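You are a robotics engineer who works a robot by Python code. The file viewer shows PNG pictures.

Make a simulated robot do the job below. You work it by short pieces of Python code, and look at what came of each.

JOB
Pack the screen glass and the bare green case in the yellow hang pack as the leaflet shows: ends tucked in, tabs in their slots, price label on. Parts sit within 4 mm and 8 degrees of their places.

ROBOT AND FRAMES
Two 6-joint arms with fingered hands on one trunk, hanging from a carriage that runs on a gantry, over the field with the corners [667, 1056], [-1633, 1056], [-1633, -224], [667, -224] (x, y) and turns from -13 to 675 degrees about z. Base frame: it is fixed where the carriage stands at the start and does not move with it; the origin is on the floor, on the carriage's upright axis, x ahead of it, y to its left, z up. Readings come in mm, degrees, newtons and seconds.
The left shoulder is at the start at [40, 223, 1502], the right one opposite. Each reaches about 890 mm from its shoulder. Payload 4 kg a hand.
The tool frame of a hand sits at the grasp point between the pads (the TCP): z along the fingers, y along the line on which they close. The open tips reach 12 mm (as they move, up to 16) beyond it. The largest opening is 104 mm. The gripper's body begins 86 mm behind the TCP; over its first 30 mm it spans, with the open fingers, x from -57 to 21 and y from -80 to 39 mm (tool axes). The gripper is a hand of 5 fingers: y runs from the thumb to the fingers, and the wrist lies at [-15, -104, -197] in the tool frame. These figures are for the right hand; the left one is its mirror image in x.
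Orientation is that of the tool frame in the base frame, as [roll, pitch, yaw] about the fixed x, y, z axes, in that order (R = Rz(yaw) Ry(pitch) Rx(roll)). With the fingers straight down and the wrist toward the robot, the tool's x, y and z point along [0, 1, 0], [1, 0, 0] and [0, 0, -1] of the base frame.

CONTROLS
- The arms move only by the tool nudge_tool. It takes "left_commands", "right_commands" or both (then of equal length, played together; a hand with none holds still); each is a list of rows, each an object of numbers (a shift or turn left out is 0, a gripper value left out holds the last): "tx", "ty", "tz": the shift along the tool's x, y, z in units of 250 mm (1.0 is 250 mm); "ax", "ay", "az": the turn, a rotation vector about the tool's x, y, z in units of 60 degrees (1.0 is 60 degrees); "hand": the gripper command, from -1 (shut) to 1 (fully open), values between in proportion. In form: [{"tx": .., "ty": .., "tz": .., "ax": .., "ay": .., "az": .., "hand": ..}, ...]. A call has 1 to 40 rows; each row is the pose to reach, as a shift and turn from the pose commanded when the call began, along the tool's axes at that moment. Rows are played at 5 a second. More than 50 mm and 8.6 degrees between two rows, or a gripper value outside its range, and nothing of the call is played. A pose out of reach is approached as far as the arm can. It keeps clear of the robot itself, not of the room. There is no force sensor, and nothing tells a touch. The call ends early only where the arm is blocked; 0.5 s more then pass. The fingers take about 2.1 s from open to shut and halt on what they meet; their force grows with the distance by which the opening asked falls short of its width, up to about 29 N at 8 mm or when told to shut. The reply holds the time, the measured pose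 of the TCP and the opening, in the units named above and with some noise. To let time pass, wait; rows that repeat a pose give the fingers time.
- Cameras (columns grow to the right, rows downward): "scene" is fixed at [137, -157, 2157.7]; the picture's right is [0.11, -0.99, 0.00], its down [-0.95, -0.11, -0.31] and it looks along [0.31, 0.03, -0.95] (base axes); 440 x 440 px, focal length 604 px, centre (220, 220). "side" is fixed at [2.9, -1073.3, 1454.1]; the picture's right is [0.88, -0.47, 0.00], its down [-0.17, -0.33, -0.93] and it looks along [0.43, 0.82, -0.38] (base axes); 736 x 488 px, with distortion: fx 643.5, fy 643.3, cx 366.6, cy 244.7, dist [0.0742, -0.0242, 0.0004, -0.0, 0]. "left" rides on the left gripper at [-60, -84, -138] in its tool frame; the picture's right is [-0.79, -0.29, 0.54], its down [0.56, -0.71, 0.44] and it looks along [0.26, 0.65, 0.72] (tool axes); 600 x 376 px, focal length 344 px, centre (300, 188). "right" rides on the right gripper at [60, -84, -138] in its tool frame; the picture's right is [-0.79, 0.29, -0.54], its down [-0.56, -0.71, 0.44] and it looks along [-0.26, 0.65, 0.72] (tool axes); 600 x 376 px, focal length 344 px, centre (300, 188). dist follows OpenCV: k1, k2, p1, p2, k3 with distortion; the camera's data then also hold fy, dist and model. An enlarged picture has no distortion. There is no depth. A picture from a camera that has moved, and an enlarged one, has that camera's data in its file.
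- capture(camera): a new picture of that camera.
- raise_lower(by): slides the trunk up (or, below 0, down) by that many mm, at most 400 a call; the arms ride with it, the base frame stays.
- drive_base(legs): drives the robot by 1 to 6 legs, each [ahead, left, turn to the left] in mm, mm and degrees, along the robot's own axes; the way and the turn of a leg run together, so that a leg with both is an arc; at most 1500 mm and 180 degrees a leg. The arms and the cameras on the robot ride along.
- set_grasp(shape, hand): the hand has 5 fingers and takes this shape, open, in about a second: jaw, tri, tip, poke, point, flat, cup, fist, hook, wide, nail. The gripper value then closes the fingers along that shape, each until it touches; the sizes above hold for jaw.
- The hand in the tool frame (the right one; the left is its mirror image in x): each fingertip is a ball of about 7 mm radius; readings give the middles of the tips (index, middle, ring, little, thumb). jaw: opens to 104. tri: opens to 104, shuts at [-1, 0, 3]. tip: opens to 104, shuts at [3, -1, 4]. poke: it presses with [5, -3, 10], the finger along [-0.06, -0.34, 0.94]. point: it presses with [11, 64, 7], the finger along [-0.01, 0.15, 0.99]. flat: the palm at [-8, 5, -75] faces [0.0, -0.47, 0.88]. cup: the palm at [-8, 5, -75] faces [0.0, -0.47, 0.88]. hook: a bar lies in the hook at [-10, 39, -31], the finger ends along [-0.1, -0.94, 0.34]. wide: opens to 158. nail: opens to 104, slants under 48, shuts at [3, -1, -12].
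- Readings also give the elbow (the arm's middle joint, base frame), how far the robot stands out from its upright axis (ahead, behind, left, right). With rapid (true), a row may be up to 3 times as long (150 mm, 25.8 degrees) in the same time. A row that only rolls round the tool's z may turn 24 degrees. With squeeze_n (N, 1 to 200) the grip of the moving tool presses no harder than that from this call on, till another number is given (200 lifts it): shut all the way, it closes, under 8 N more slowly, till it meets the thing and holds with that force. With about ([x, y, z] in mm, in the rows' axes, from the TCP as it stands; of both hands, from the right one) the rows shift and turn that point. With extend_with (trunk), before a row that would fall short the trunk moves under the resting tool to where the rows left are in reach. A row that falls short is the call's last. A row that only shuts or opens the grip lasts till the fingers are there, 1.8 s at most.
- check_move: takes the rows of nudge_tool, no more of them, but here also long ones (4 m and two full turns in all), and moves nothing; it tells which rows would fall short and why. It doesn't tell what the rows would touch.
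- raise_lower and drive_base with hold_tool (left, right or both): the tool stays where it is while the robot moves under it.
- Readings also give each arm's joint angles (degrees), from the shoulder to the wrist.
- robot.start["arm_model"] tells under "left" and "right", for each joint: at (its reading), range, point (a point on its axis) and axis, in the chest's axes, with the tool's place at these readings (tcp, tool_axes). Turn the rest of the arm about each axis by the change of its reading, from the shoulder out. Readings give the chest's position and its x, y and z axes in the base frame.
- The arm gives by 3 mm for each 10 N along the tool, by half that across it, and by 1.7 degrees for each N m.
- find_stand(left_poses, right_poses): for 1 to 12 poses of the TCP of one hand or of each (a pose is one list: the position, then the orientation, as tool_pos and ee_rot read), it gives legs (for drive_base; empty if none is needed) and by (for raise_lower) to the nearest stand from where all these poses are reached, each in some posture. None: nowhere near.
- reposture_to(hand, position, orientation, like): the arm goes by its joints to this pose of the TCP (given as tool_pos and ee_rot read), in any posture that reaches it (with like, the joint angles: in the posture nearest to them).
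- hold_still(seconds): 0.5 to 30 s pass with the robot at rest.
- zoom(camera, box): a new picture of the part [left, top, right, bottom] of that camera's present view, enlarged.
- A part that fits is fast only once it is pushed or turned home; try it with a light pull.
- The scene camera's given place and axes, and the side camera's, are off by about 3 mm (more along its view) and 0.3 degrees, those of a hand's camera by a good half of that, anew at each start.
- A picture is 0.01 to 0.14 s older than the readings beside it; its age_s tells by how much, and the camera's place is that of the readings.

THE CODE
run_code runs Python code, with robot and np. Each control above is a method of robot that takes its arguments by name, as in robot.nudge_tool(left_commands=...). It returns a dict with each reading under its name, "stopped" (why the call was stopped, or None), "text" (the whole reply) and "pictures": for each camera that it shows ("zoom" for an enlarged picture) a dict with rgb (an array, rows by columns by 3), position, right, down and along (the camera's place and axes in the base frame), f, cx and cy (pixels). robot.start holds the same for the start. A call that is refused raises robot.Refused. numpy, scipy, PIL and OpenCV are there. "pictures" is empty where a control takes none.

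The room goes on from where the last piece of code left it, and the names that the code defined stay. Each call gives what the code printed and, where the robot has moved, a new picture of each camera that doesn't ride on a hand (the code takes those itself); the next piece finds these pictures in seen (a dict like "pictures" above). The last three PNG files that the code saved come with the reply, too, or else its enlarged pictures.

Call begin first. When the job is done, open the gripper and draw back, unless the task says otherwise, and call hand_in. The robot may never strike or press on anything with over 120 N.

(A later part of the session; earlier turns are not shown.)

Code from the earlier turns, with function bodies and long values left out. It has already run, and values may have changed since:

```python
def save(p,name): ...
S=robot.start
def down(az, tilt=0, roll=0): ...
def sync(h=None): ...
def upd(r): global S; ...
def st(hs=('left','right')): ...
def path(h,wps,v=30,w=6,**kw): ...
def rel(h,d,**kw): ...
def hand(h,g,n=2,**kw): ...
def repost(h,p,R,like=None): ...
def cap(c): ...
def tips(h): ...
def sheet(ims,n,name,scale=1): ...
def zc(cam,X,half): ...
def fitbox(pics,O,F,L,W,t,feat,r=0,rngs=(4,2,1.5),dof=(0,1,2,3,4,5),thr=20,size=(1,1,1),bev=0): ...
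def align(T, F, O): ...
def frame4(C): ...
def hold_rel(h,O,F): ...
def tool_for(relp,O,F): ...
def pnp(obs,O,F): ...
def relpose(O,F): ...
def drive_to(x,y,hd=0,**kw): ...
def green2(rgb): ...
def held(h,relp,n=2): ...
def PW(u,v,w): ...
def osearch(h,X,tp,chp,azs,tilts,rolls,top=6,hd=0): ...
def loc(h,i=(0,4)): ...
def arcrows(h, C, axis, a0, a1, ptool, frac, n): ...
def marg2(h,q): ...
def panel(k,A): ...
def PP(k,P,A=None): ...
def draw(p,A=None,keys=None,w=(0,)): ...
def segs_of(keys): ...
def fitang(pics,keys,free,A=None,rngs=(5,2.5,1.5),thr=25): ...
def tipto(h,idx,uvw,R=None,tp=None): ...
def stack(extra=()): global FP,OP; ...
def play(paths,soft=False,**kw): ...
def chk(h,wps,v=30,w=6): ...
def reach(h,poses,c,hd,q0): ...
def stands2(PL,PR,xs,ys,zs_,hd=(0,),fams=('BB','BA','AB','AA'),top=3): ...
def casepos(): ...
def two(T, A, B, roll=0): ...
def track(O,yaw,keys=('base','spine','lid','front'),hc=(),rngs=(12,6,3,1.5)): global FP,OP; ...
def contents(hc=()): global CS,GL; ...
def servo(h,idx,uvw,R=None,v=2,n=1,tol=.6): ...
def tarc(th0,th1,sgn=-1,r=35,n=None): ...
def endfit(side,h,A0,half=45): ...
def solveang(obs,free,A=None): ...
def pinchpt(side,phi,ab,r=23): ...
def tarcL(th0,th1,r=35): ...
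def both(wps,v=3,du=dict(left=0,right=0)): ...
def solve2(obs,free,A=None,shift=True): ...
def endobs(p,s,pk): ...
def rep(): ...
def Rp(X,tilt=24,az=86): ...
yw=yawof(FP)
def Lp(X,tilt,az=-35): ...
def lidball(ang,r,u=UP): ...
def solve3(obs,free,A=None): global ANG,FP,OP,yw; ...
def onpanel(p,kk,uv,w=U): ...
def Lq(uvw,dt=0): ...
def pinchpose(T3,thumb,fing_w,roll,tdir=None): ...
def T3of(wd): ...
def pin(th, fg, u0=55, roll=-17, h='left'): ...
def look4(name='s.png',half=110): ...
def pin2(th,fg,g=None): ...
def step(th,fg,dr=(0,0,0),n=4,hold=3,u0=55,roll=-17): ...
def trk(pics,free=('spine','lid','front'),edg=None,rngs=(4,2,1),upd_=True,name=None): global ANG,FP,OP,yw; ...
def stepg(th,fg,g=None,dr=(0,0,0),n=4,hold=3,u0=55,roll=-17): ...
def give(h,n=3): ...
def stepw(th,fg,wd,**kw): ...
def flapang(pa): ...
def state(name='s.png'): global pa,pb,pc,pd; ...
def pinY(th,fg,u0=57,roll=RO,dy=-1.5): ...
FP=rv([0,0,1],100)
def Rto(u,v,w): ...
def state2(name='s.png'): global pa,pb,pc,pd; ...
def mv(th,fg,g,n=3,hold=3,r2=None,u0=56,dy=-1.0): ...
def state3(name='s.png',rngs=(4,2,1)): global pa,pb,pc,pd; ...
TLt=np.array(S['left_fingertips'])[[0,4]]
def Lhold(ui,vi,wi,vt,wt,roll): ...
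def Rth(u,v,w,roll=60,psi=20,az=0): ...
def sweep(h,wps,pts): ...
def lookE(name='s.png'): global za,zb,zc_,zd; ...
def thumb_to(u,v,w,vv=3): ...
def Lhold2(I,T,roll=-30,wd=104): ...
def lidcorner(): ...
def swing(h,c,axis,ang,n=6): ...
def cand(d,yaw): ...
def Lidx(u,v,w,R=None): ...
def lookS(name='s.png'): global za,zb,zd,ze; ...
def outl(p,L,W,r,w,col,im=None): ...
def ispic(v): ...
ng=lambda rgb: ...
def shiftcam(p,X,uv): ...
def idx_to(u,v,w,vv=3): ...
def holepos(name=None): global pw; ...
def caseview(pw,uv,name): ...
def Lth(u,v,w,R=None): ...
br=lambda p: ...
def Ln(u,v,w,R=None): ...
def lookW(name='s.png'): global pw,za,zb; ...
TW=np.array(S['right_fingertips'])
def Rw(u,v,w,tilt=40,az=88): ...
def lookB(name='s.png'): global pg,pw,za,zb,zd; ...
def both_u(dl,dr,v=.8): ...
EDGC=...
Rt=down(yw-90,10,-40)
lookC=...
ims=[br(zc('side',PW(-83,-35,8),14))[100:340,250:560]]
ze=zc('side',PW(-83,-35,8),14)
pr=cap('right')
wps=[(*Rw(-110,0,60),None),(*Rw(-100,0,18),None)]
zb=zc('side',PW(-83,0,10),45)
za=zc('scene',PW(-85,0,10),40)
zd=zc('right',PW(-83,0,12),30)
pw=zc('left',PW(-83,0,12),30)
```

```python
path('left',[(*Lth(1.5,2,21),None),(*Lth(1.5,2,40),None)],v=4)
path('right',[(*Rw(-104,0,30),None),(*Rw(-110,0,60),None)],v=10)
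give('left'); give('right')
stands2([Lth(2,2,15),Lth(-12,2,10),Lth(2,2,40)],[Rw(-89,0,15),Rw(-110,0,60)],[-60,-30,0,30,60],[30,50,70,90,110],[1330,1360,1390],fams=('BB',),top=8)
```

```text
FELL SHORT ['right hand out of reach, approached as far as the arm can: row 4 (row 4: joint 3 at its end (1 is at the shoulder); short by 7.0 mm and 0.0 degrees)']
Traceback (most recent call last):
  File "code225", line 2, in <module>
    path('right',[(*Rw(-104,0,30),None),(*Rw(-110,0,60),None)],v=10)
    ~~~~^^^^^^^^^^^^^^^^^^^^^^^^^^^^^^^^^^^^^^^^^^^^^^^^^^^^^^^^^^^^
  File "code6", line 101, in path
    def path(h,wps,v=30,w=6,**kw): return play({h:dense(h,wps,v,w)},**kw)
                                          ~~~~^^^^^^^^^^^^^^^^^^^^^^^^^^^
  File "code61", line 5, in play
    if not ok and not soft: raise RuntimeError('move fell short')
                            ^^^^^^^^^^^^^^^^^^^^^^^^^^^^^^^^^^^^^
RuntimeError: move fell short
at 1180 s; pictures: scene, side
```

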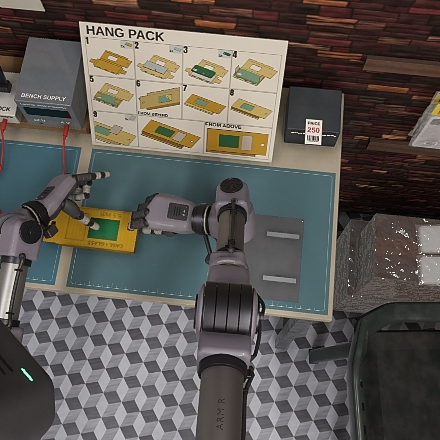

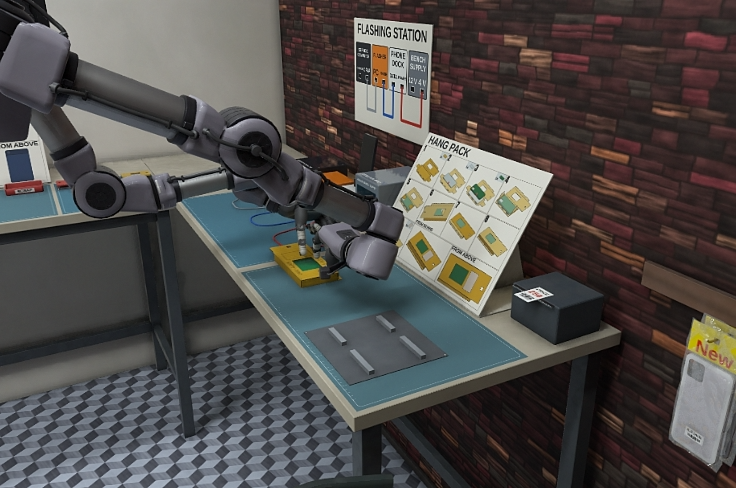

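```python
st()
upd(robot.raise_lower(by=80)); sync(); st()
stands2([Lth(2,2,15),Lth(-12,2,10),Lth(2,2,40)],[Rw(-89,0,15),Rw(-110,0,60)],[-60,-30,0,30,60],[30,50,70,90,110],[1330,1360,1390],fams=('BB',),top=8)
```

```text
left t 1179.8 p [551.3 164.9 914.1] rpy [167.   39.4  81.5] w 98.8 err [-0.31  1.54 -1.  ] [-0.13 -0.01  0.06] q [ 16.  -4.   0.  80.  37. -49.  -2.]
right t 1179.8 p [498.6  66.2 916.8] rpy [140.   -0.1 178.3] w 22.0 err [0. 0. 0.] [0. 0. 0.] q [  58.   -3.    0.    2.   79.  -80. -118.]
left t 1181.3 p [550.9 162.8 994.2] rpy [166.8  39.4  81.5] w 98.8 err [0. 0. 0.] [0. 0. 0.] q [ 16.  -4.   0.  80.  37. -49.  -2.]
right t 1181.3 p [497.3  66.3 995.9] rpy [140.   -0.1 178.3] w 22.0 err [0. 0. 0.] [0. 0. 0.] q [  58.   -3.    0.    2.   79.  -80. -118.]
BB (4.7, -60, 50, 1360, 0, [17, -3, 85, 36, -55, 2], [32, -5, 63, 73, -87, -84])
BB (4.5, -30, 50, 1390, 0, [12, -3, 87, 38, -52, -1], [27, -5, 66, 72, -87, -86])
BB (4.2, -30, 70, 1390, 0, [12, -6, 87, 35, -52, -1], [27, -3, 67, 74, -88, -86])
BB (4.1, -60, 70, 1360, 0, [17, -6, 85, 33, -54, 2], [32, -3, 63, 75, -88, -84])
BB (4.1, -60, 50, 1330, 0, [17, -3, 90, 34, -59, 5], [31, -5, 70, 72, -89, -78])
BB (3.9, -30, 50, 1360, 0, [12, -3, 92, 35, -56, 3], [25, -5, 73, 72, -89, -80])
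BB (3.8, 0, 50, 1390, 0, [6, -3, 94, 37, -53, 0], [20, -6, 76, 71, -88, -83])
BB (3.6, 0, 70, 1390, 0, [6, -6, 93, 34, -53, -1], [20, -3, 76, 74, -89, -83])
at 1181 s; pictures: scene, side
```

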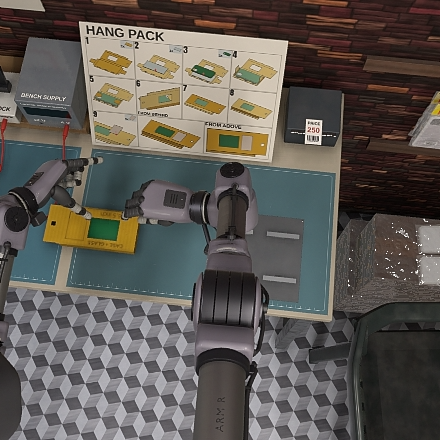

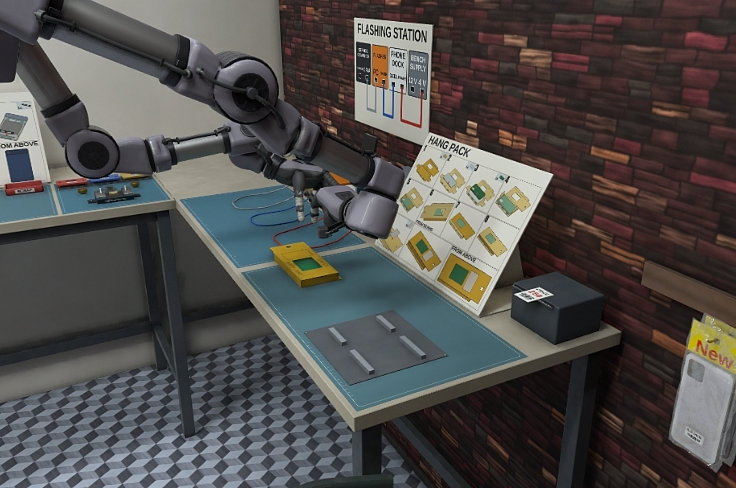

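```python
R=Rw(0,0,0)[1]
r=repost('right',[440,10,1050],R,like=[27,-5,0,66,72,-87,-86]); print(r['stopped']); st()
drive_to(-30,55,0); st()
```

```text
None
left t 1184.0 p [551.1 162.7 994.5] rpy [167.   39.4  81.5] w 98.8 err [ 0.2 -0.1  0.3] [ 0.02  0.15 -0.13] q [ 16.  -4.   0.  80.  37. -49.  -2.]
right t 1184.0 p [ 439.     9.6 1049.4] rpy [140.1  -0.1 177.9] w 22.0 err [-1.  -0.4 -0.6] [-0.1  0.1 -0.1] q [ 21.   3.   0.  81.  80. -92. -79.]
base [-31.8, 54.3, -0.9] [-30.3, 56.4, 1474.0]
left t 1185.1 p [581.5 150.4 994.1] rpy [166.8  39.4  81.5] w 98.8 err [0. 0. 0.] [0. 0. 0.] q [ 16.  -4.   0.  80.  37. -49.  -2.]
right t 1185.1 p [ 468.8   -3.6 1050.8] rpy [140.1  -0.1 177.9] w 22.0 err [0. 0. 0.] [0. 0. 0.] q [ 21.   3.   0.  81.  80. -92. -79.]
at 1185 s; pictures: scene, side
```

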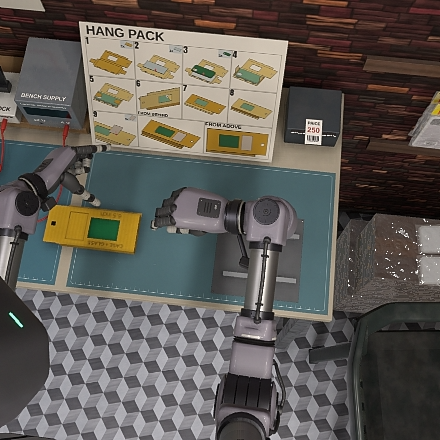

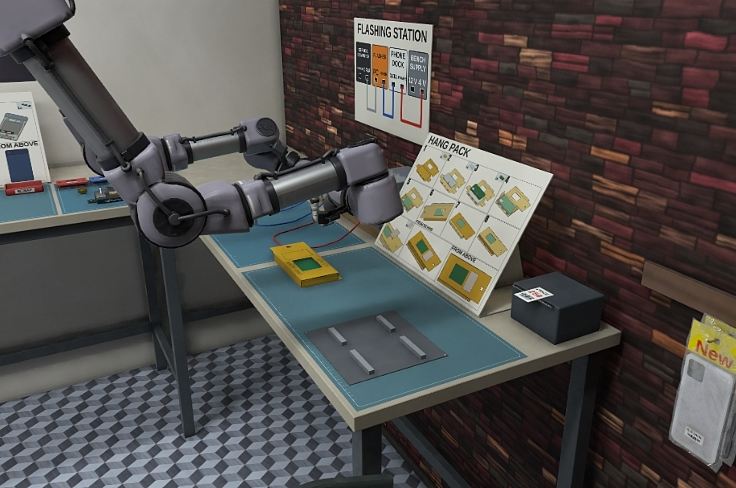

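```python
za=zc('scene',PW(0,0,12),130); zb=zc('side',PW(0,0,10),130)
trk([za,zb],free=(),edg=EDGC)
ze0=zc('side',PW(-83,-35,8),14); zf0=zc('side',PW(-83,35,8),14)
rel('left',[-20,0,30],v=20)
upd(robot.raise_lower(by=-90)); sync(); st()
wps=[(*Rw(-110,0,60),None),(*Rw(-100,0,18),None),(*Rw(-94,0,17),None)]
assert chk('right',wps)
path('right',wps[:2],v=20); path('right',wps[2:],v=3); give('right')
wl=[(*Lth(4,1,40),None)]
assert chk('left',wl+[(*Lth(4,1,15),None),(*Lth(-12,1,8),None)])
path('left',wl,v=15); give('left')
zb=zc('side',PW(-83,0,10),45); za=zc('scene',PW(-85,0,10),40); zd=zc('right',PW(-83,0,12),30); pw=zc('left',PW(-83,0,12),30)
sheet([br(zb),br(za),br(zd),br(pw)],2,'s.png'); sheet([br(ze0),br(zf0)],2,'e.png')
```

```text
[495.6 160.5 863.4] 90.0 {} n 242 med 0.22
left t 1187.5 p [559.2 151.6 933.7] rpy [167.   39.4  81.5] w 98.8 err [0. 0. 0.] [0. 0. 0.] q [ 12.  -5.   0.  90.  34. -55.   3.]
right t 1187.5 p [469.5  -1.6 960.7] rpy [140.1  -0.1 177.9] w 22.0 err [0. 0. 0.] [0. 0. 0.] q [ 21.   3.   0.  81.  80. -92. -78.]
right margin 4.9 end q [ 31.  -6.   0.  52.  72. -84. -96.]
right give uvw [ 0.2  0.7 -1.4] rot uvw [ 0.2   0.09 -0.12] tips [[-65.3, 6.5, 37.5], [-115.1, -9.9, 63.7], [-93.2, 0.6, 16.0]] w 22.0
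left margin 6.6 end q [ 12.  -4.   0.  82.  38. -48.  -4.]
left give uvw [1.3 1.2 0.9] rot uvw [-0.01  0.13  0.06] tips [[-4.3, -110.9, 67.0], [44.8, -46.2, 80.4], [6.8, 3.9, 41.4]] w 98.8
at 1194 s; pictures: scene, side, s.png, e.png
```

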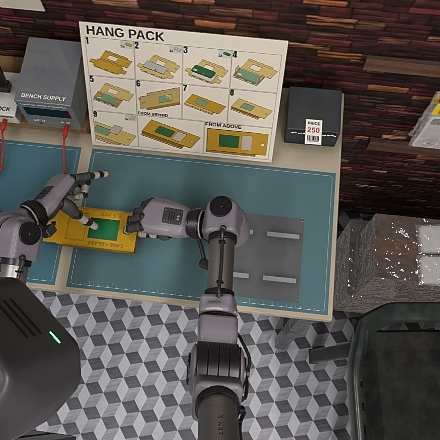

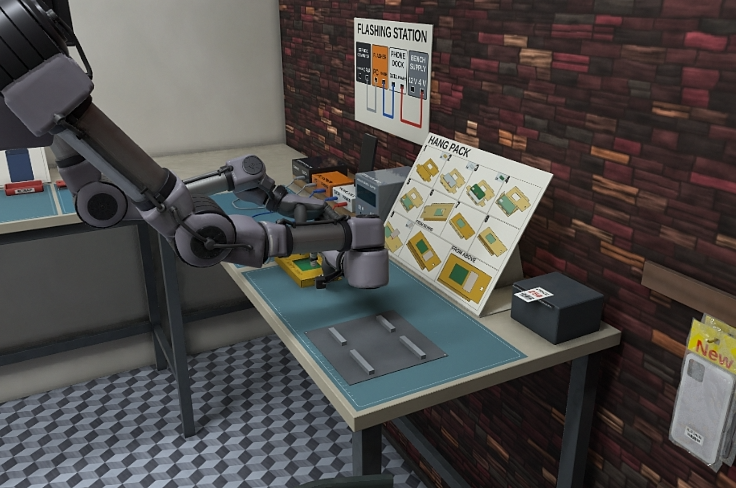

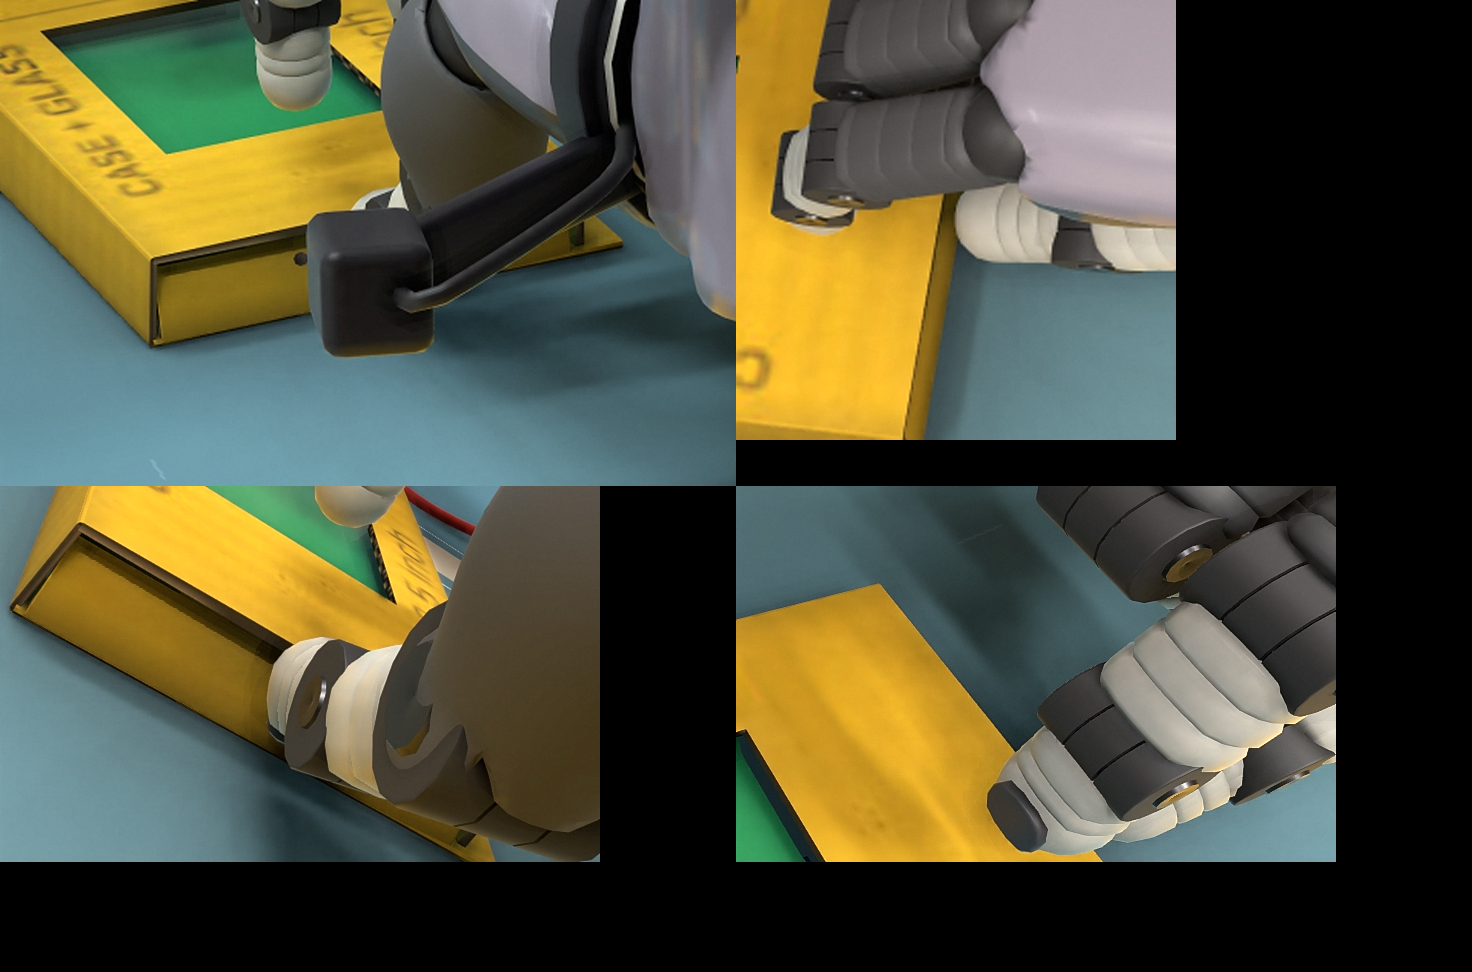

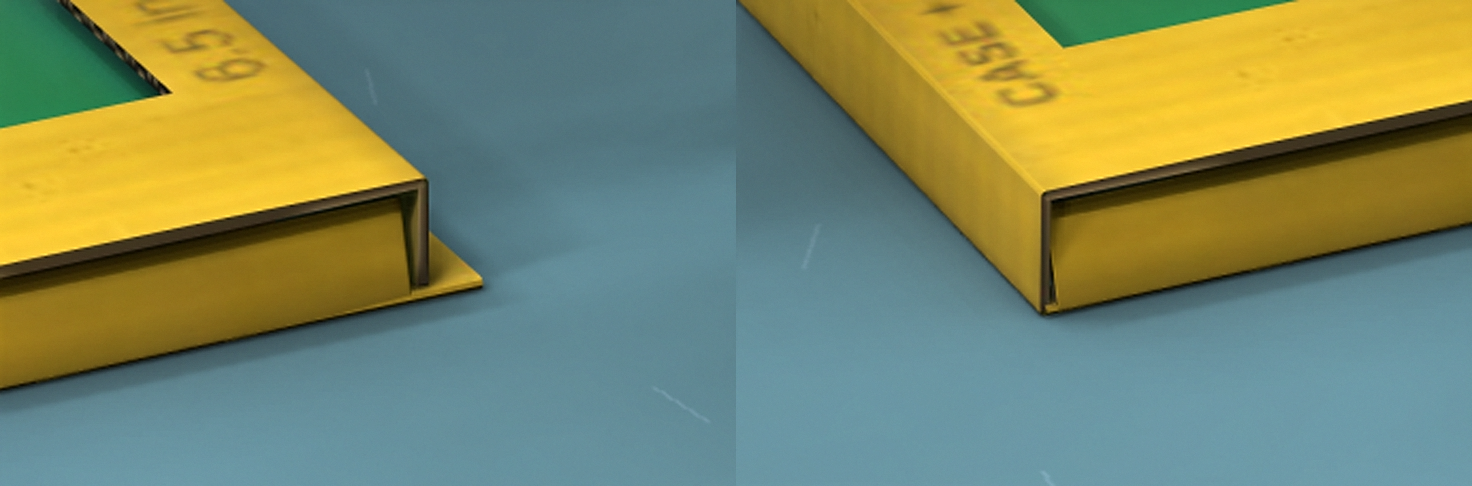

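```python
path('left',[(*Lth(-2,-3,22),None)],v=5); give('left')
for w in (18,16,14):
    path('left',[(*Lth(-2,-3,w),None)],v=1); give('left')
for u in (-92,-90.5,-89):
    path('right',[(*Rw(u,0,17.5),None)],v=.8); give('right')
def lookW(name='s.png'):
    global za,zb,zd,pw
    zb=zc('side',PW(-83,35,8),14); za=zc('scene',PW(-45,0,10),60); zd=zc('right',PW(-83,38,8),14); pw=zc('left',PW(-41,-12,12),25)
    sheet([br(zb),br(za),br(zd),br(pw)],2,name)
lookW()
```

```text
left give uvw [ 0.1  1.3 -0.5] rot uvw [-0.01  0.13  0.06] tips [[-11.5, -114.8, 47.6], [37.6, -50.1, 61.0], [-0.4, 0.0, 22.0]] w 98.8
left give uvw [ 0.9 -0.  -0.4] rot uvw [0.07 0.12 0.1 ] tips [[-10.7, -116.2, 43.7], [38.4, -51.4, 57.1], [-1.2, -3.3, 18.7]] w 96.1
left give uvw [0.7 1.4 1.3] rot uvw [0.57 0.35 0.09] tips [[-10.8, -114.9, 43.0], [38.3, -50.3, 56.8], [-2.1, -2.9, 19.9]] w 93.6
left give uvw [0.9 0.1 2.5] rot uvw [0.87 0.31 0.16] tips [[-10.5, -116.3, 41.8], [38.5, -51.7, 56.1], [-2.0, -4.1, 19.4]] w 93.5
right give uvw [-0.6  1.4  1.1] rot uvw [ 0.2   0.09 -0.12] tips [[-64.1, 7.3, 40.5], [-113.9, -9.1, 66.7], [-92.0, 1.4, 18.9]] w 22.0
right give uvw [ 0.7  1.4 -0.8] rot uvw [ 0.2   0.09 -0.12] tips [[-61.3, 7.2, 38.6], [-111.2, -9.2, 64.8], [-89.2, 0.9, 16.8]] w 22.8
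right give uvw [ 0.1  0.7 -0.4] rot uvw [ 0.2   0.09 -0.12] tips [[-60.4, 6.6, 39.0], [-110.3, -9.8, 65.2], [-89.3, 1.4, 16.0]] w 20.1
at 1212 s; pictures: scene, side, s.png
```

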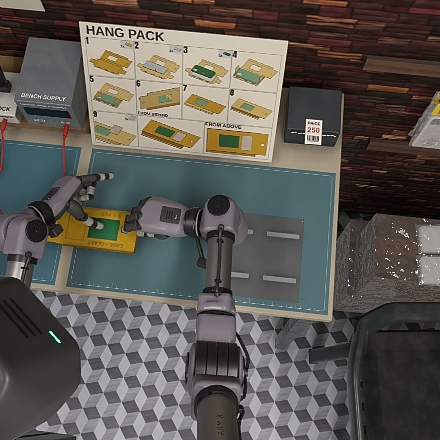

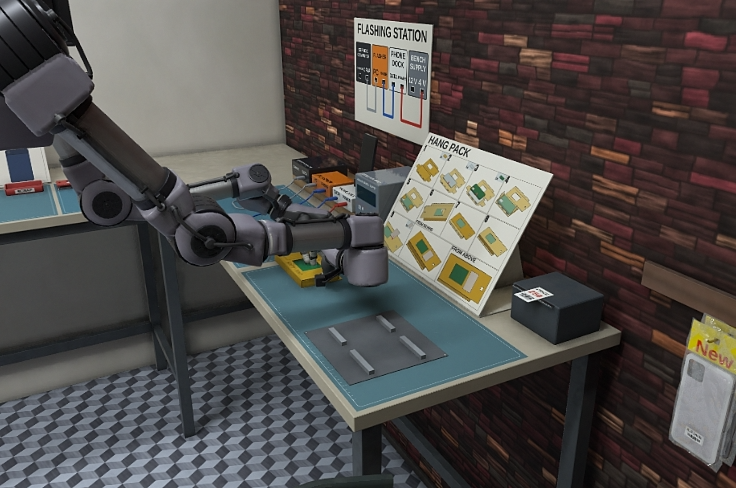

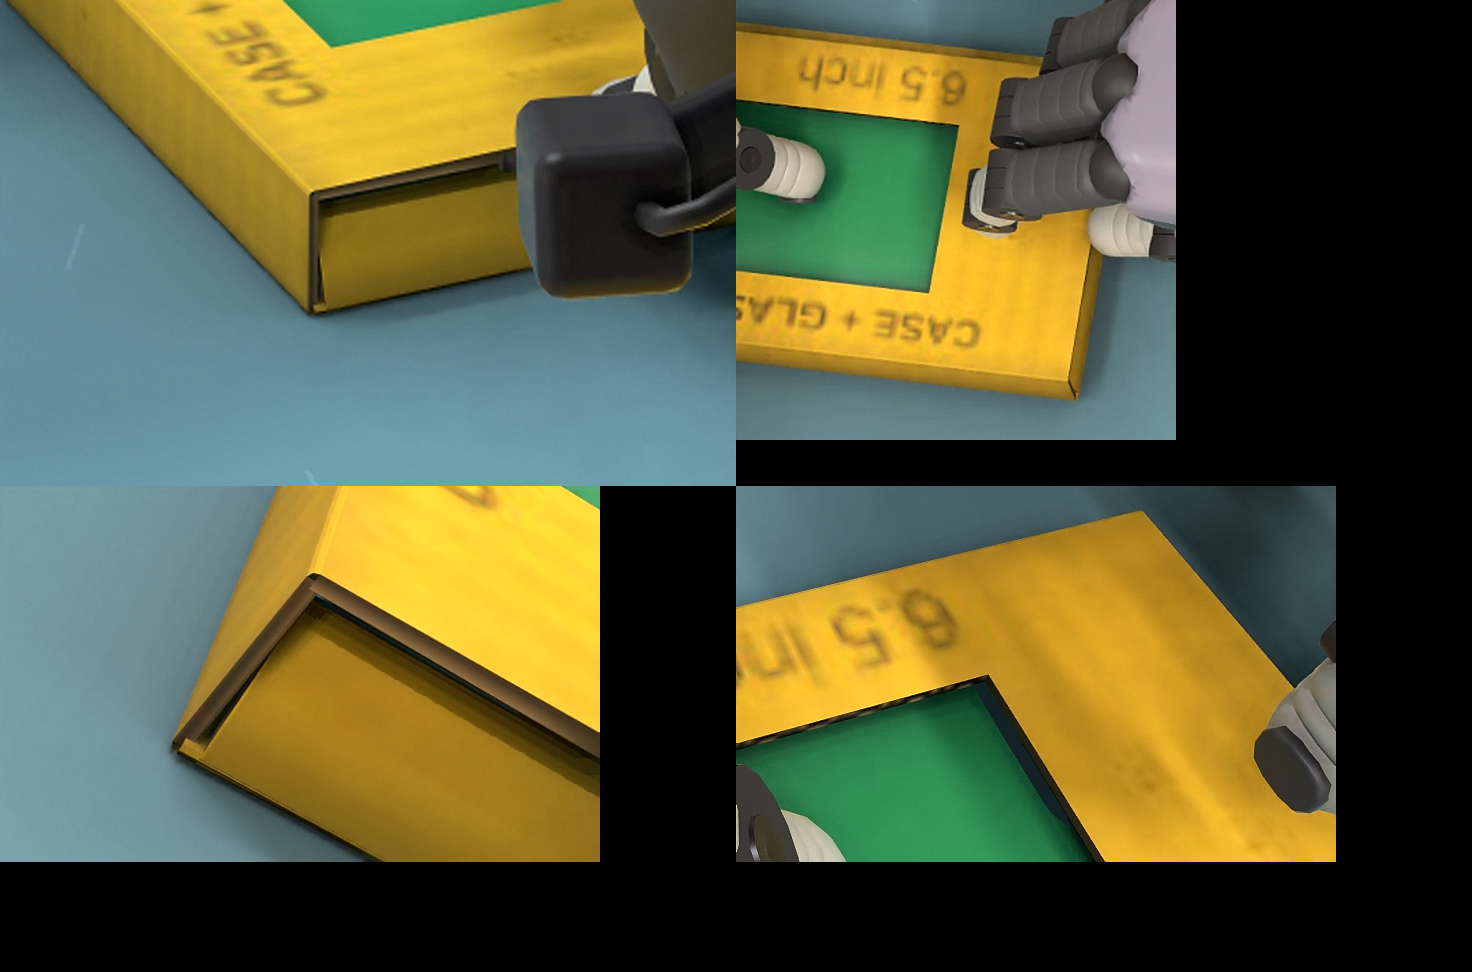

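```python
lp=np.array([-2,-3,14.])
def Lstep(d,v=.8):
    global lp
    lp=lp+d; path('left',[(*Lth(*lp),None)],v=v); print(lp); give('left',2); give('right',1)
Lstep([-1.5,0,-1.5]); Lstep([-1.5,0,-1.5]); Lstep([-2,0,-1])
lookW()
```

```text
[-3.5 -3.  12.5]
left give uvw [ 2.4 -0.   4.2] rot uvw [1.02 0.29 0.14] tips [[-10.6, -116.4, 41.9], [38.5, -51.9, 56.3], [-1.3, -5.1, 19.4]] w 93.7
right give uvw [ 0.3  0.7 -0.5] rot uvw [ 0.2   0.09 -0.12] tips [[-60.2, 6.5, 38.9], [-110.0, -9.8, 65.1], [-88.6, 0.4, 16.6]] w 23.7
[-5. -3. 11.]
left give uvw [ 2.6 -2.2  6.1] rot uvw [ 1.24  0.15 -0.05] tips [[-12.1, -118.7, 42.1], [37.1, -54.3, 56.8], [-1.0, -6.2, 19.5]] w 93.8
right give uvw [ 0.   0.4 -0.3] rot uvw [ 0.2   0.09 -0.12] tips [[-60.5, 6.2, 39.1], [-110.3, -10.1, 65.3], [-88.9, 0.1, 16.8]] w 22.2
[-7. -3. 10.]
left give uvw [ 3.2 -1.   8.3] rot uvw [ 1.14 -0.04 -0.14] tips [[-13.7, -117.4, 43.3], [35.6, -53.1, 58.1], [-2.7, -6.2, 20.8]] w 93.5
right give uvw [-0.8  0.3  0.4] rot uvw [ 0.2   0.09 -0.12] tips [[-61.3, 6.1, 39.8], [-111.1, -10.2, 66.0], [-90.0, -0.6, 17.7]] w 20.1
at 1222 s; pictures: scene, side, s.png
```

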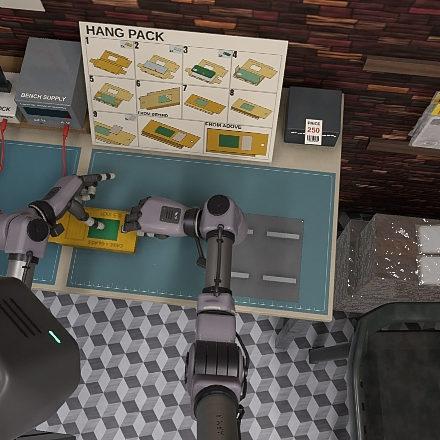

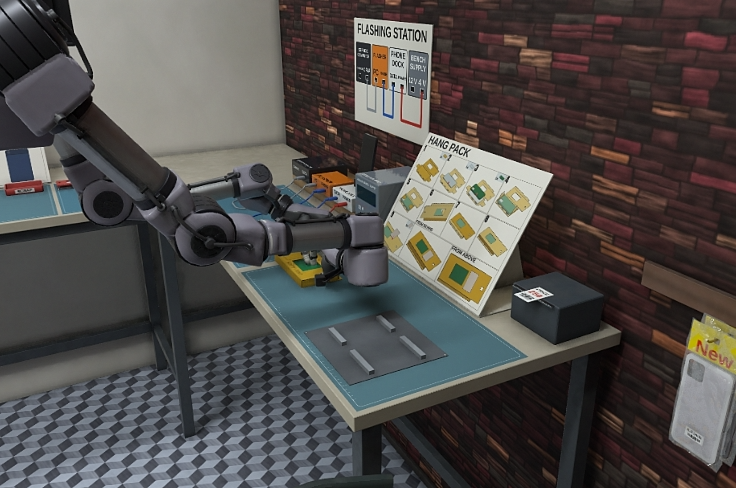

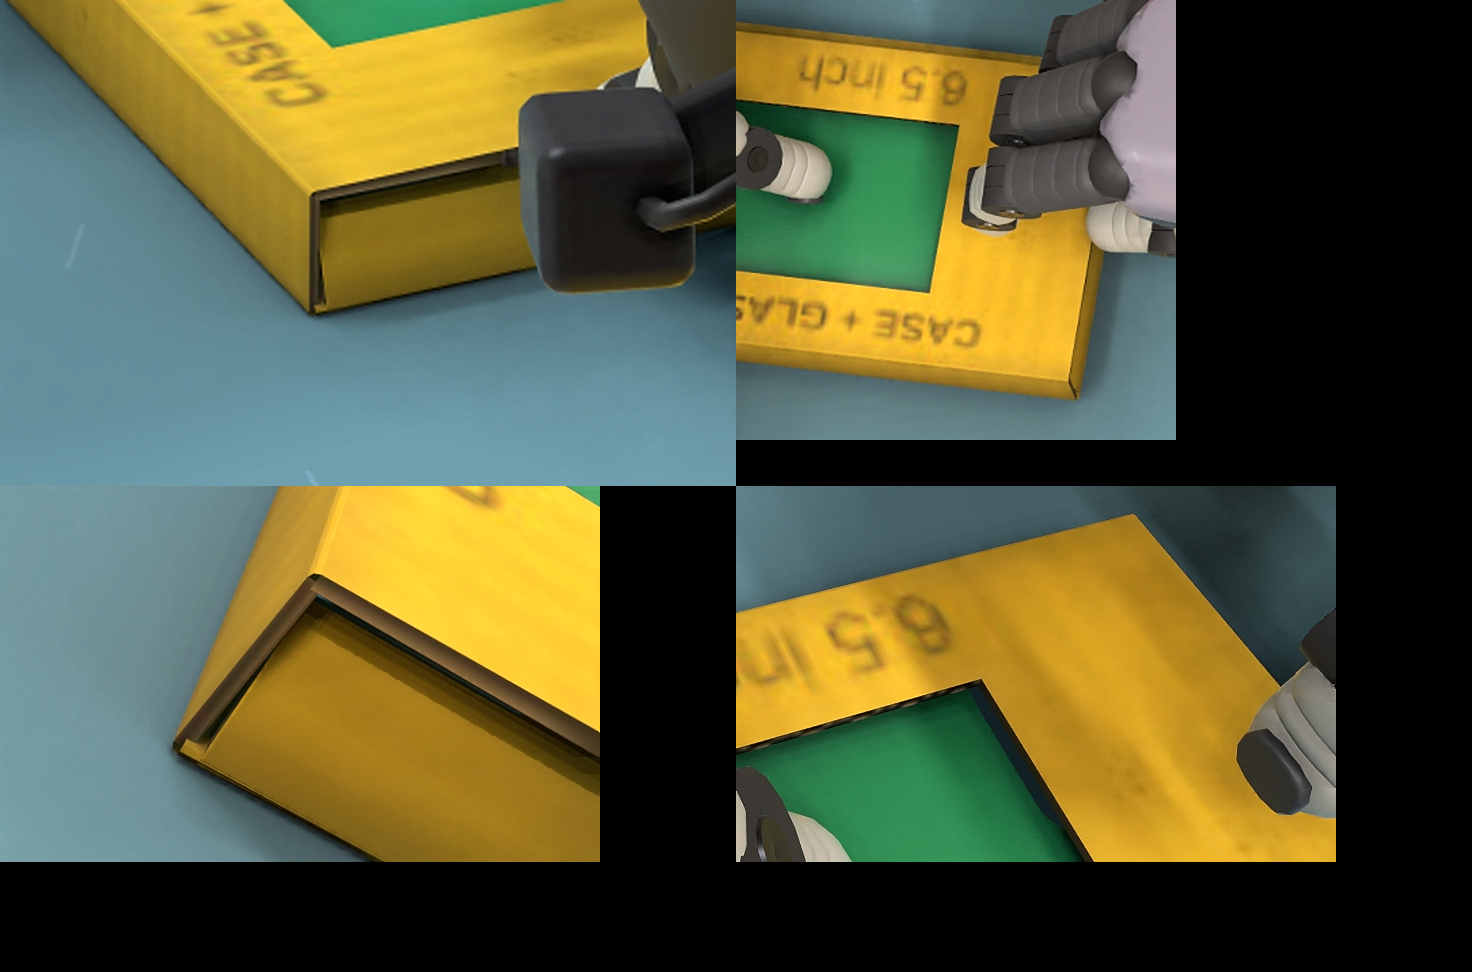

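```python
Lstep([-2,0,0.5]); Lstep([-2,0,0.5]); Lstep([-2,0,0])
lookW()
```

```text
[-9.  -3.  10.5]
left give uvw [ 3.2 -1.6  8.4] rot uvw [ 1.03  0.03 -0.09] tips [[-15.5, -118.0, 44.1], [33.7, -53.6, 58.7], [-4.8, -6.8, 21.4]] w 93.7
right give uvw [-1.6 -1.6 -0.7] rot uvw [ 0.2   0.09 -0.12] tips [[-62.1, 4.2, 38.7], [-111.9, -12.1, 64.9], [-90.2, -1.8, 17.1]] w 22.3
[-11.  -3.  11.]
left give uvw [ 2.7 -1.8  6.2] rot uvw [ 0.85  0.11 -0.03] tips [[-18.0, -118.2, 42.6], [31.2, -53.7, 57.0], [-8.5, -7.3, 19.4]] w 95.7
right give uvw [ 0.7 -0.7  0.1] rot uvw [ 0.2   0.09 -0.12] tips [[-59.8, 5.1, 39.5], [-109.6, -11.2, 65.7], [-87.9, -0.9, 17.9]] w 23.1
[-13.  -3.  11.]
left give uvw [ 3.8 -2.   6. ] rot uvw [ 0.96  0.09 -0.23] tips [[-19.1, -118.3, 42.3], [30.3, -54.0, 56.8], [-9.8, -7.6, 19.1]] w 94.1
right give uvw [ 0.5 -0.8  0.3] rot uvw [ 0.2   0.09 -0.12] tips [[-60.0, 5.0, 39.7], [-109.8, -11.3, 65.9], [-88.1, -1.0, 18.1]] w 21.4
at 1232 s; pictures: scene, side, s.png
```

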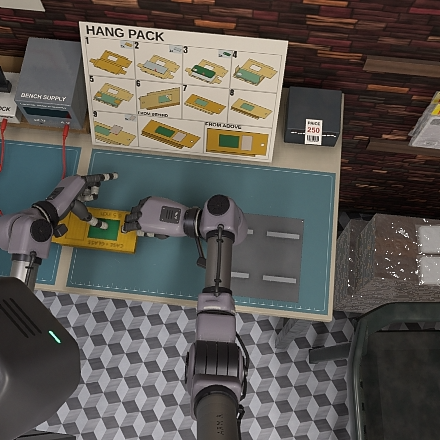

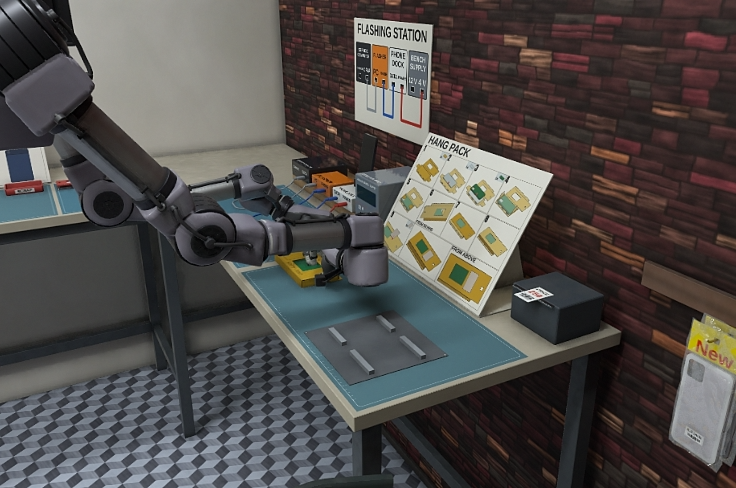

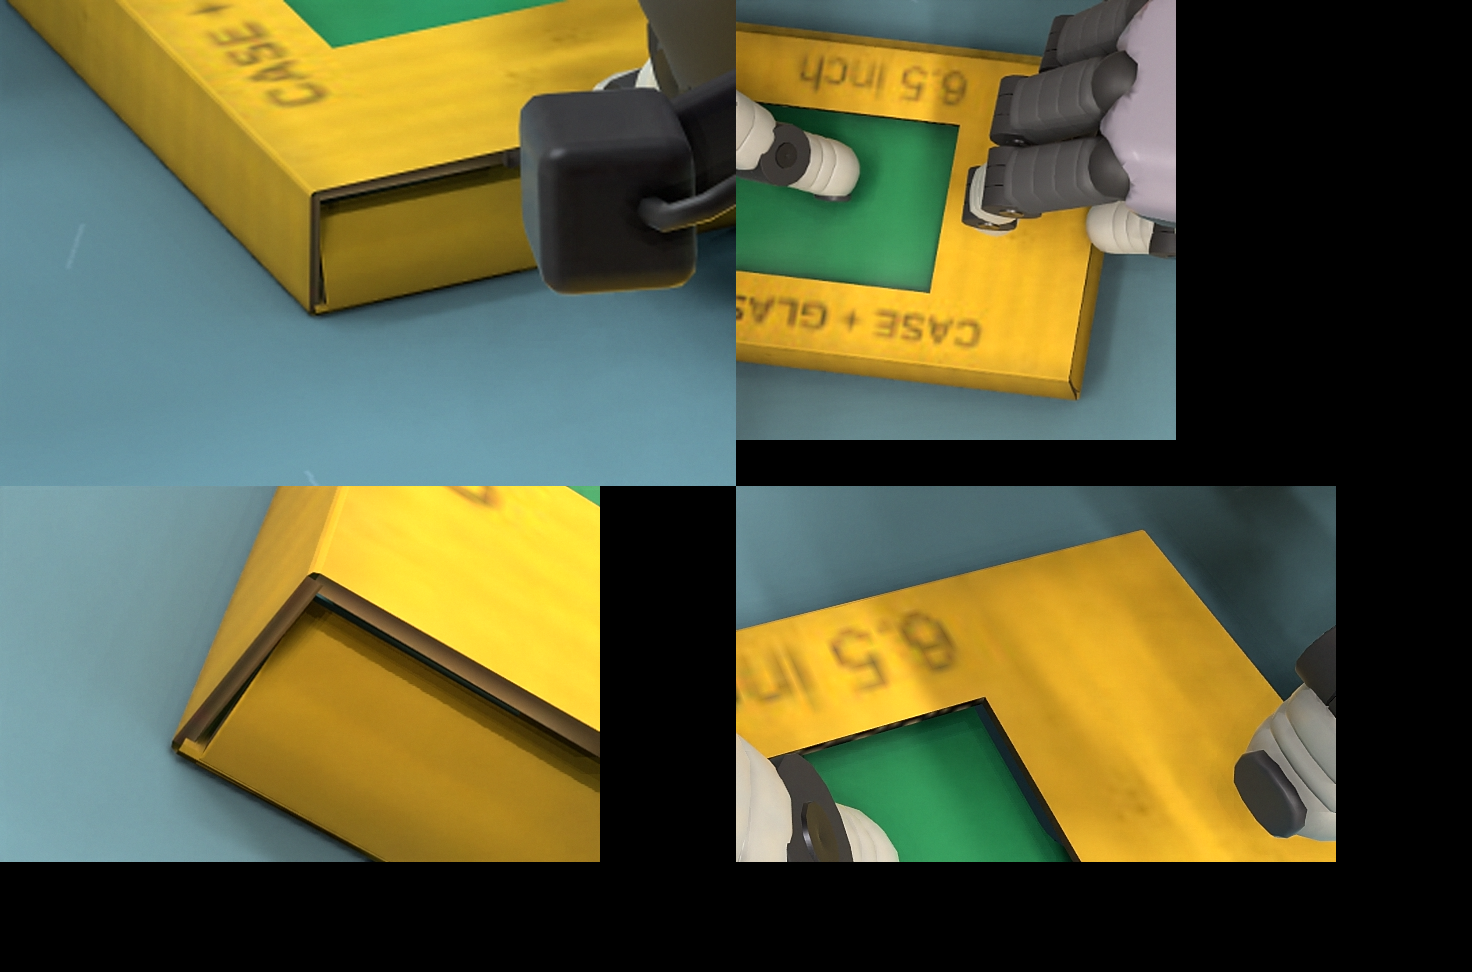

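```python
path('left',[(*Lth(-11,-3,20),None),(*Lth(-8,-3,40),None)],v=3)
give('left')
Rt0=Rt.copy(); Rt2=down(yw-90,-3,-40)
wl=[(*Lth(0,-3,40,Rt2),None),(*Lth(0,-3,10,Rt2),None),(*Lth(-15,-3,10,Rt2),None)]
print(chk('left',wl))
F=np.array(S['left_fingertips']); print(((F-TLt[1])@Rt2.T@FP).round(0))
zt=zc('left',tips('left')[4],16); zs_=zc('scene',tips('left')[4],20); zr=zc('right',tips('left')[4],20)
sheet([br(zt),br(zs_),br(zr)],3,'s.png')
```

```text
left give uvw [ 0.3 -0.4  0.6] rot uvw [-0.01  0.13  0.16] tips [[-17.2, -116.6, 66.7], [31.8, -51.8, 80.1], [-8.4, -3.6, 40.3]] w 101.5
left margin 6.1 end q [ 18.  -5.   0.  75.  31. -57.   7.]
True
[[  -9. -116.    0.]
 [  40.  -56.   28.]
 [  58.  -53.   25.]
 [  74.  -50.   19.]
 [  -0.   -0.   -0.]]
at 1240 s; pictures: scene, side, s.png
```

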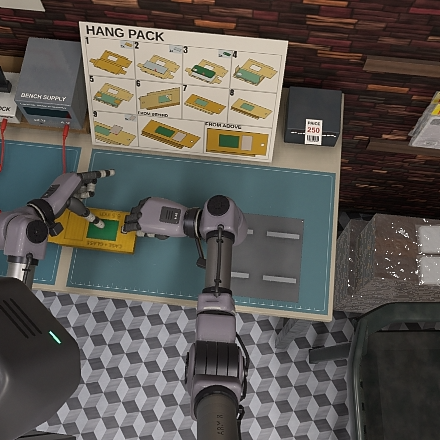

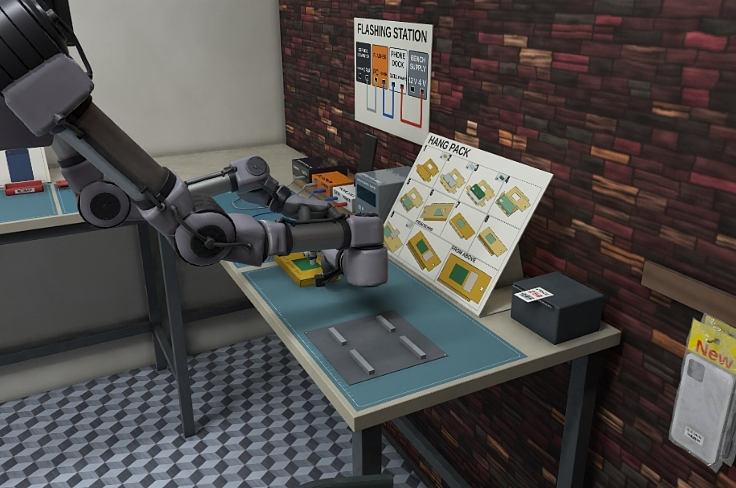

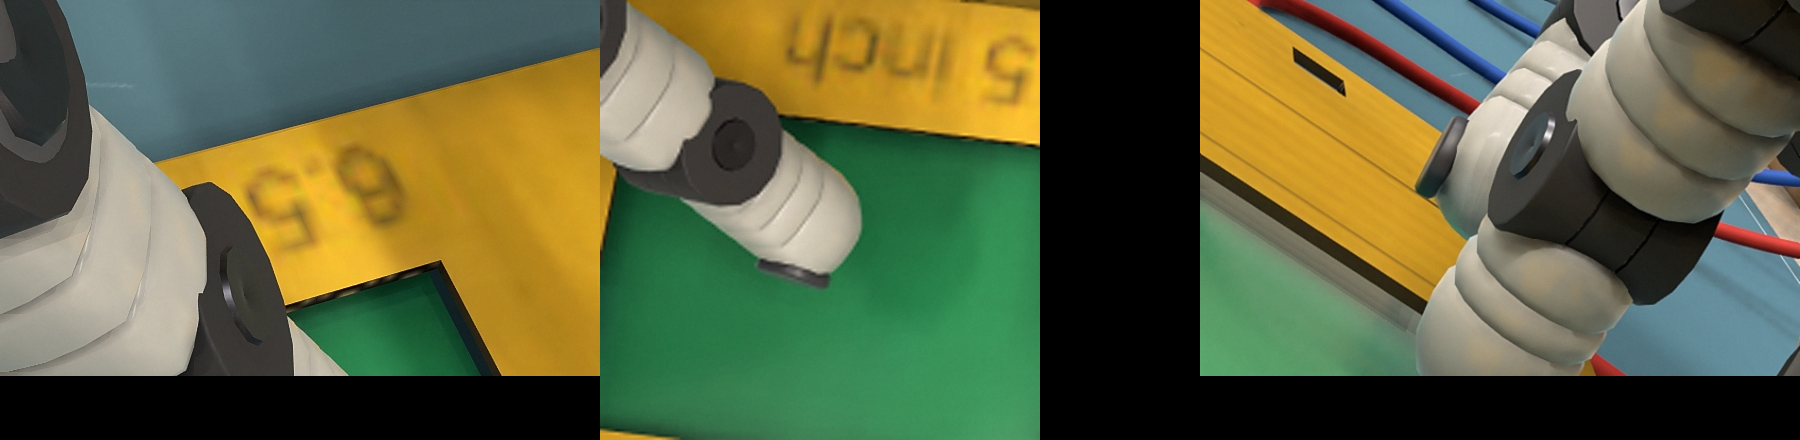

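```python
Rt=down(yw-90,-1,-37)
path('left',[(*Lth(2,-3,40),None)],v=5,w=3); path('left',[(*Lth(2,-3,22),None)],v=4); give('left')
for w in (18,16,14):
    path('left',[(*Lth(2,-3,w),None)],v=1); give('left')
zs_=zc('scene',PW(30,-50,20),90); zb=zc('side',PW(30,-60,20),70); pr=cap('right'); zt=zc('scene',tips('left')[4],20)
sheet([br(zs_),br(zb),pr['rgb'],br(zt)],2,'s.png')
```

```text
left give uvw [-0.8  0.7 -0.6] rot uvw [-0.28  0.2   0.23] tips [[-8.0, -118.4, 25.3], [39.3, -57.0, 53.0], [0.5, -2.4, 20.8]] w 101.5
left give uvw [-0.1  1.7 -0.1] rot uvw [-0.28  0.2   0.23] tips [[-7.3, -117.4, 21.8], [40.0, -56.0, 49.5], [1.2, -1.4, 17.3]] w 101.5
left give uvw [-0.8  2.5  0.9] rot uvw [-0.07  0.14  0.11] tips [[-8.1, -116.6, 20.6], [39.3, -55.4, 48.6], [0.9, -0.4, 17.0]] w 103.4
left give uvw [-1.4  1.8  2.1] rot uvw [0.11 0.21 0.13] tips [[-8.6, -117.3, 19.6], [38.8, -56.1, 47.8], [1.2, -0.3, 16.4]] w 103.3
at 1252 s; pictures: scene, side, s.png
```

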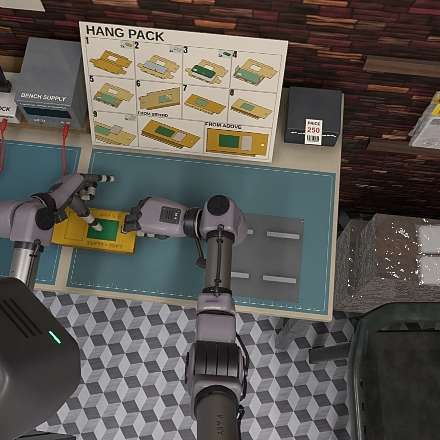

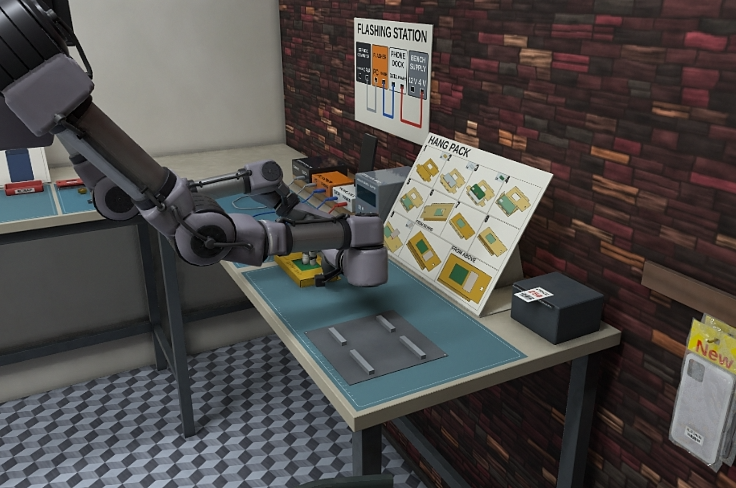

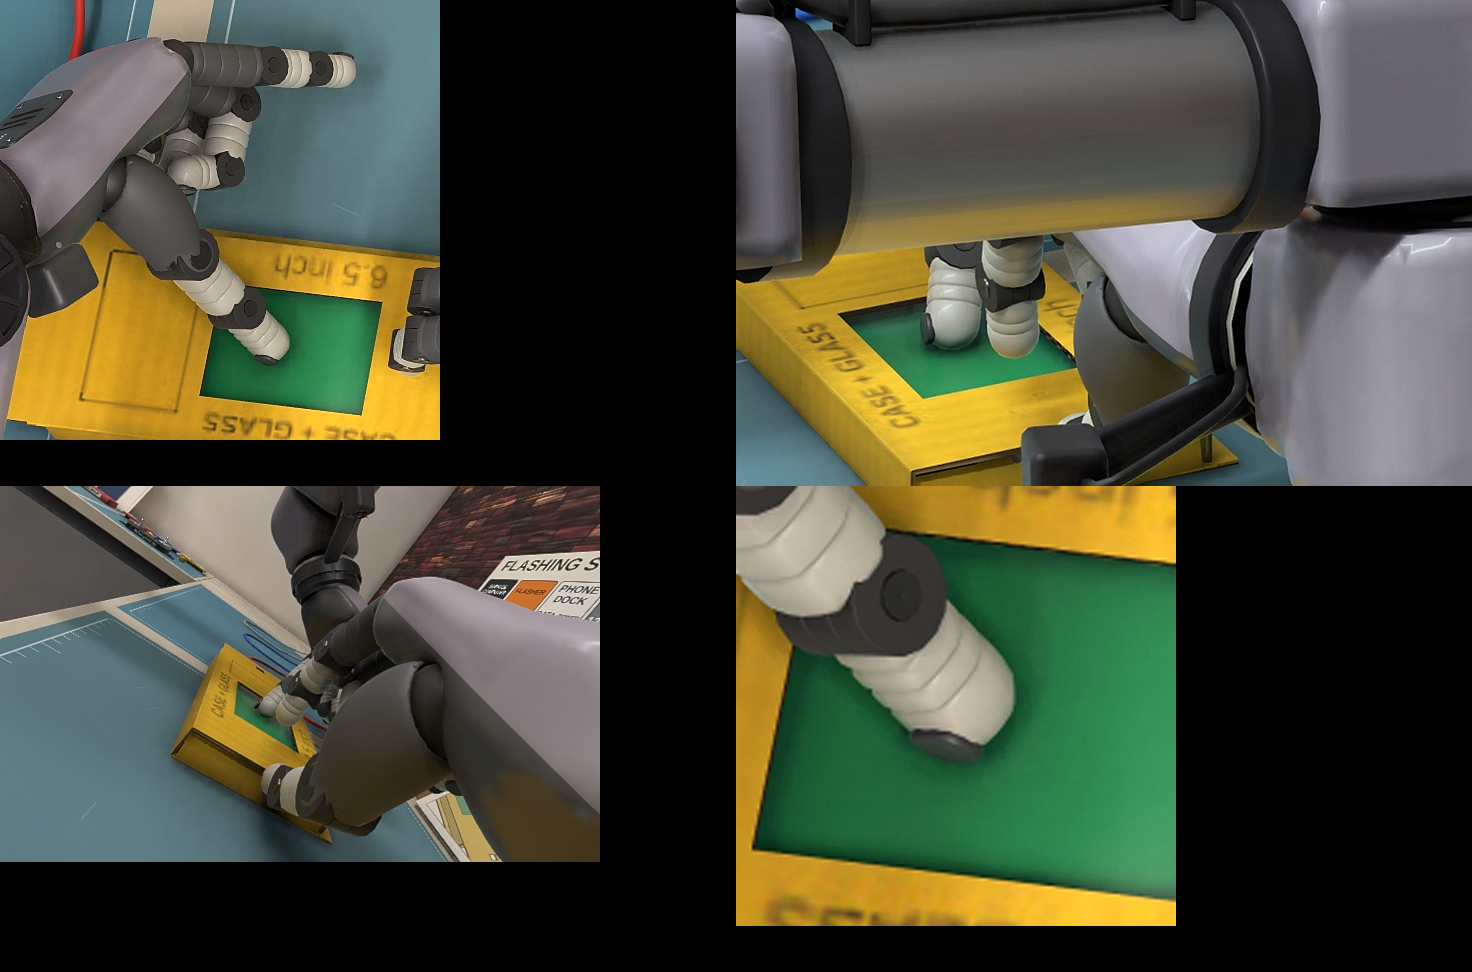

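```python
lp=np.array([2,-3,14.])
Lstep([-1.5,0,-1.5]); Lstep([-1.5,0,-1.5]); Lstep([-2,0,-1]); Lstep([-2,0,-.5])
lookW()
```

```text
[ 0.5 -3.  12.5]
left give uvw [-0.1  1.8  3.4] rot uvw [0.35 0.21 0.05] tips [[-9.0, -117.3, 19.1], [38.5, -56.3, 47.5], [1.2, -0.8, 16.2]] w 98.1
right give uvw [-0.1  0.3 -2.1] rot uvw [ 0.2   0.09 -0.12] tips [[-60.6, 6.1, 37.3], [-110.4, -10.2, 63.5], [-88.7, 0.1, 15.7]] w 23.2
[-1. -3. 11.]
left give uvw [0.5 0.6 4.3] rot uvw [ 0.63  0.22 -0.06] tips [[-10.0, -118.5, 18.3], [37.7, -57.7, 46.9], [0.5, -2.0, 15.9]] w 103.9
right give uvw [ 0.5 -0.1 -0.4] rot uvw [ 0.1   0.1  -0.22] tips [[-60.0, 5.7, 39.0], [-109.8, -10.5, 65.2], [-88.1, -0.4, 17.3]] w 23.2
[-3. -3. 10.]
left give uvw [2.5 0.7 4.7] rot uvw [ 0.84  0.02 -0.21] tips [[-10.2, -118.3, 17.4], [37.5, -57.8, 46.5], [-0.5, -2.3, 15.4]] w 102.0
right give uvw [ 0.8 -0.4 -0.3] rot uvw [ 0.2  -0.01 -0.12] tips [[-59.7, 5.4, 39.1], [-109.6, -10.9, 65.3], [-89.1, -1.1, 17.3]] w 23.4
[-5.  -3.   9.5]
left give uvw [2.2 0.5 4.9] rot uvw [ 0.84  0.02 -0.26] tips [[-12.5, -118.6, 17.1], [35.2, -58.1, 46.2], [-3.5, -2.6, 16.0]] w 97.5
right give uvw [ 0.5 -0.4 -0.2] rot uvw [ 0.1   0.1  -0.12] tips [[-60.0, 5.4, 39.2], [-109.8, -10.9, 65.4], [-89.4, -1.1, 17.4]] w 22.3
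at 1262 s; pictures: scene, side, s.png
```

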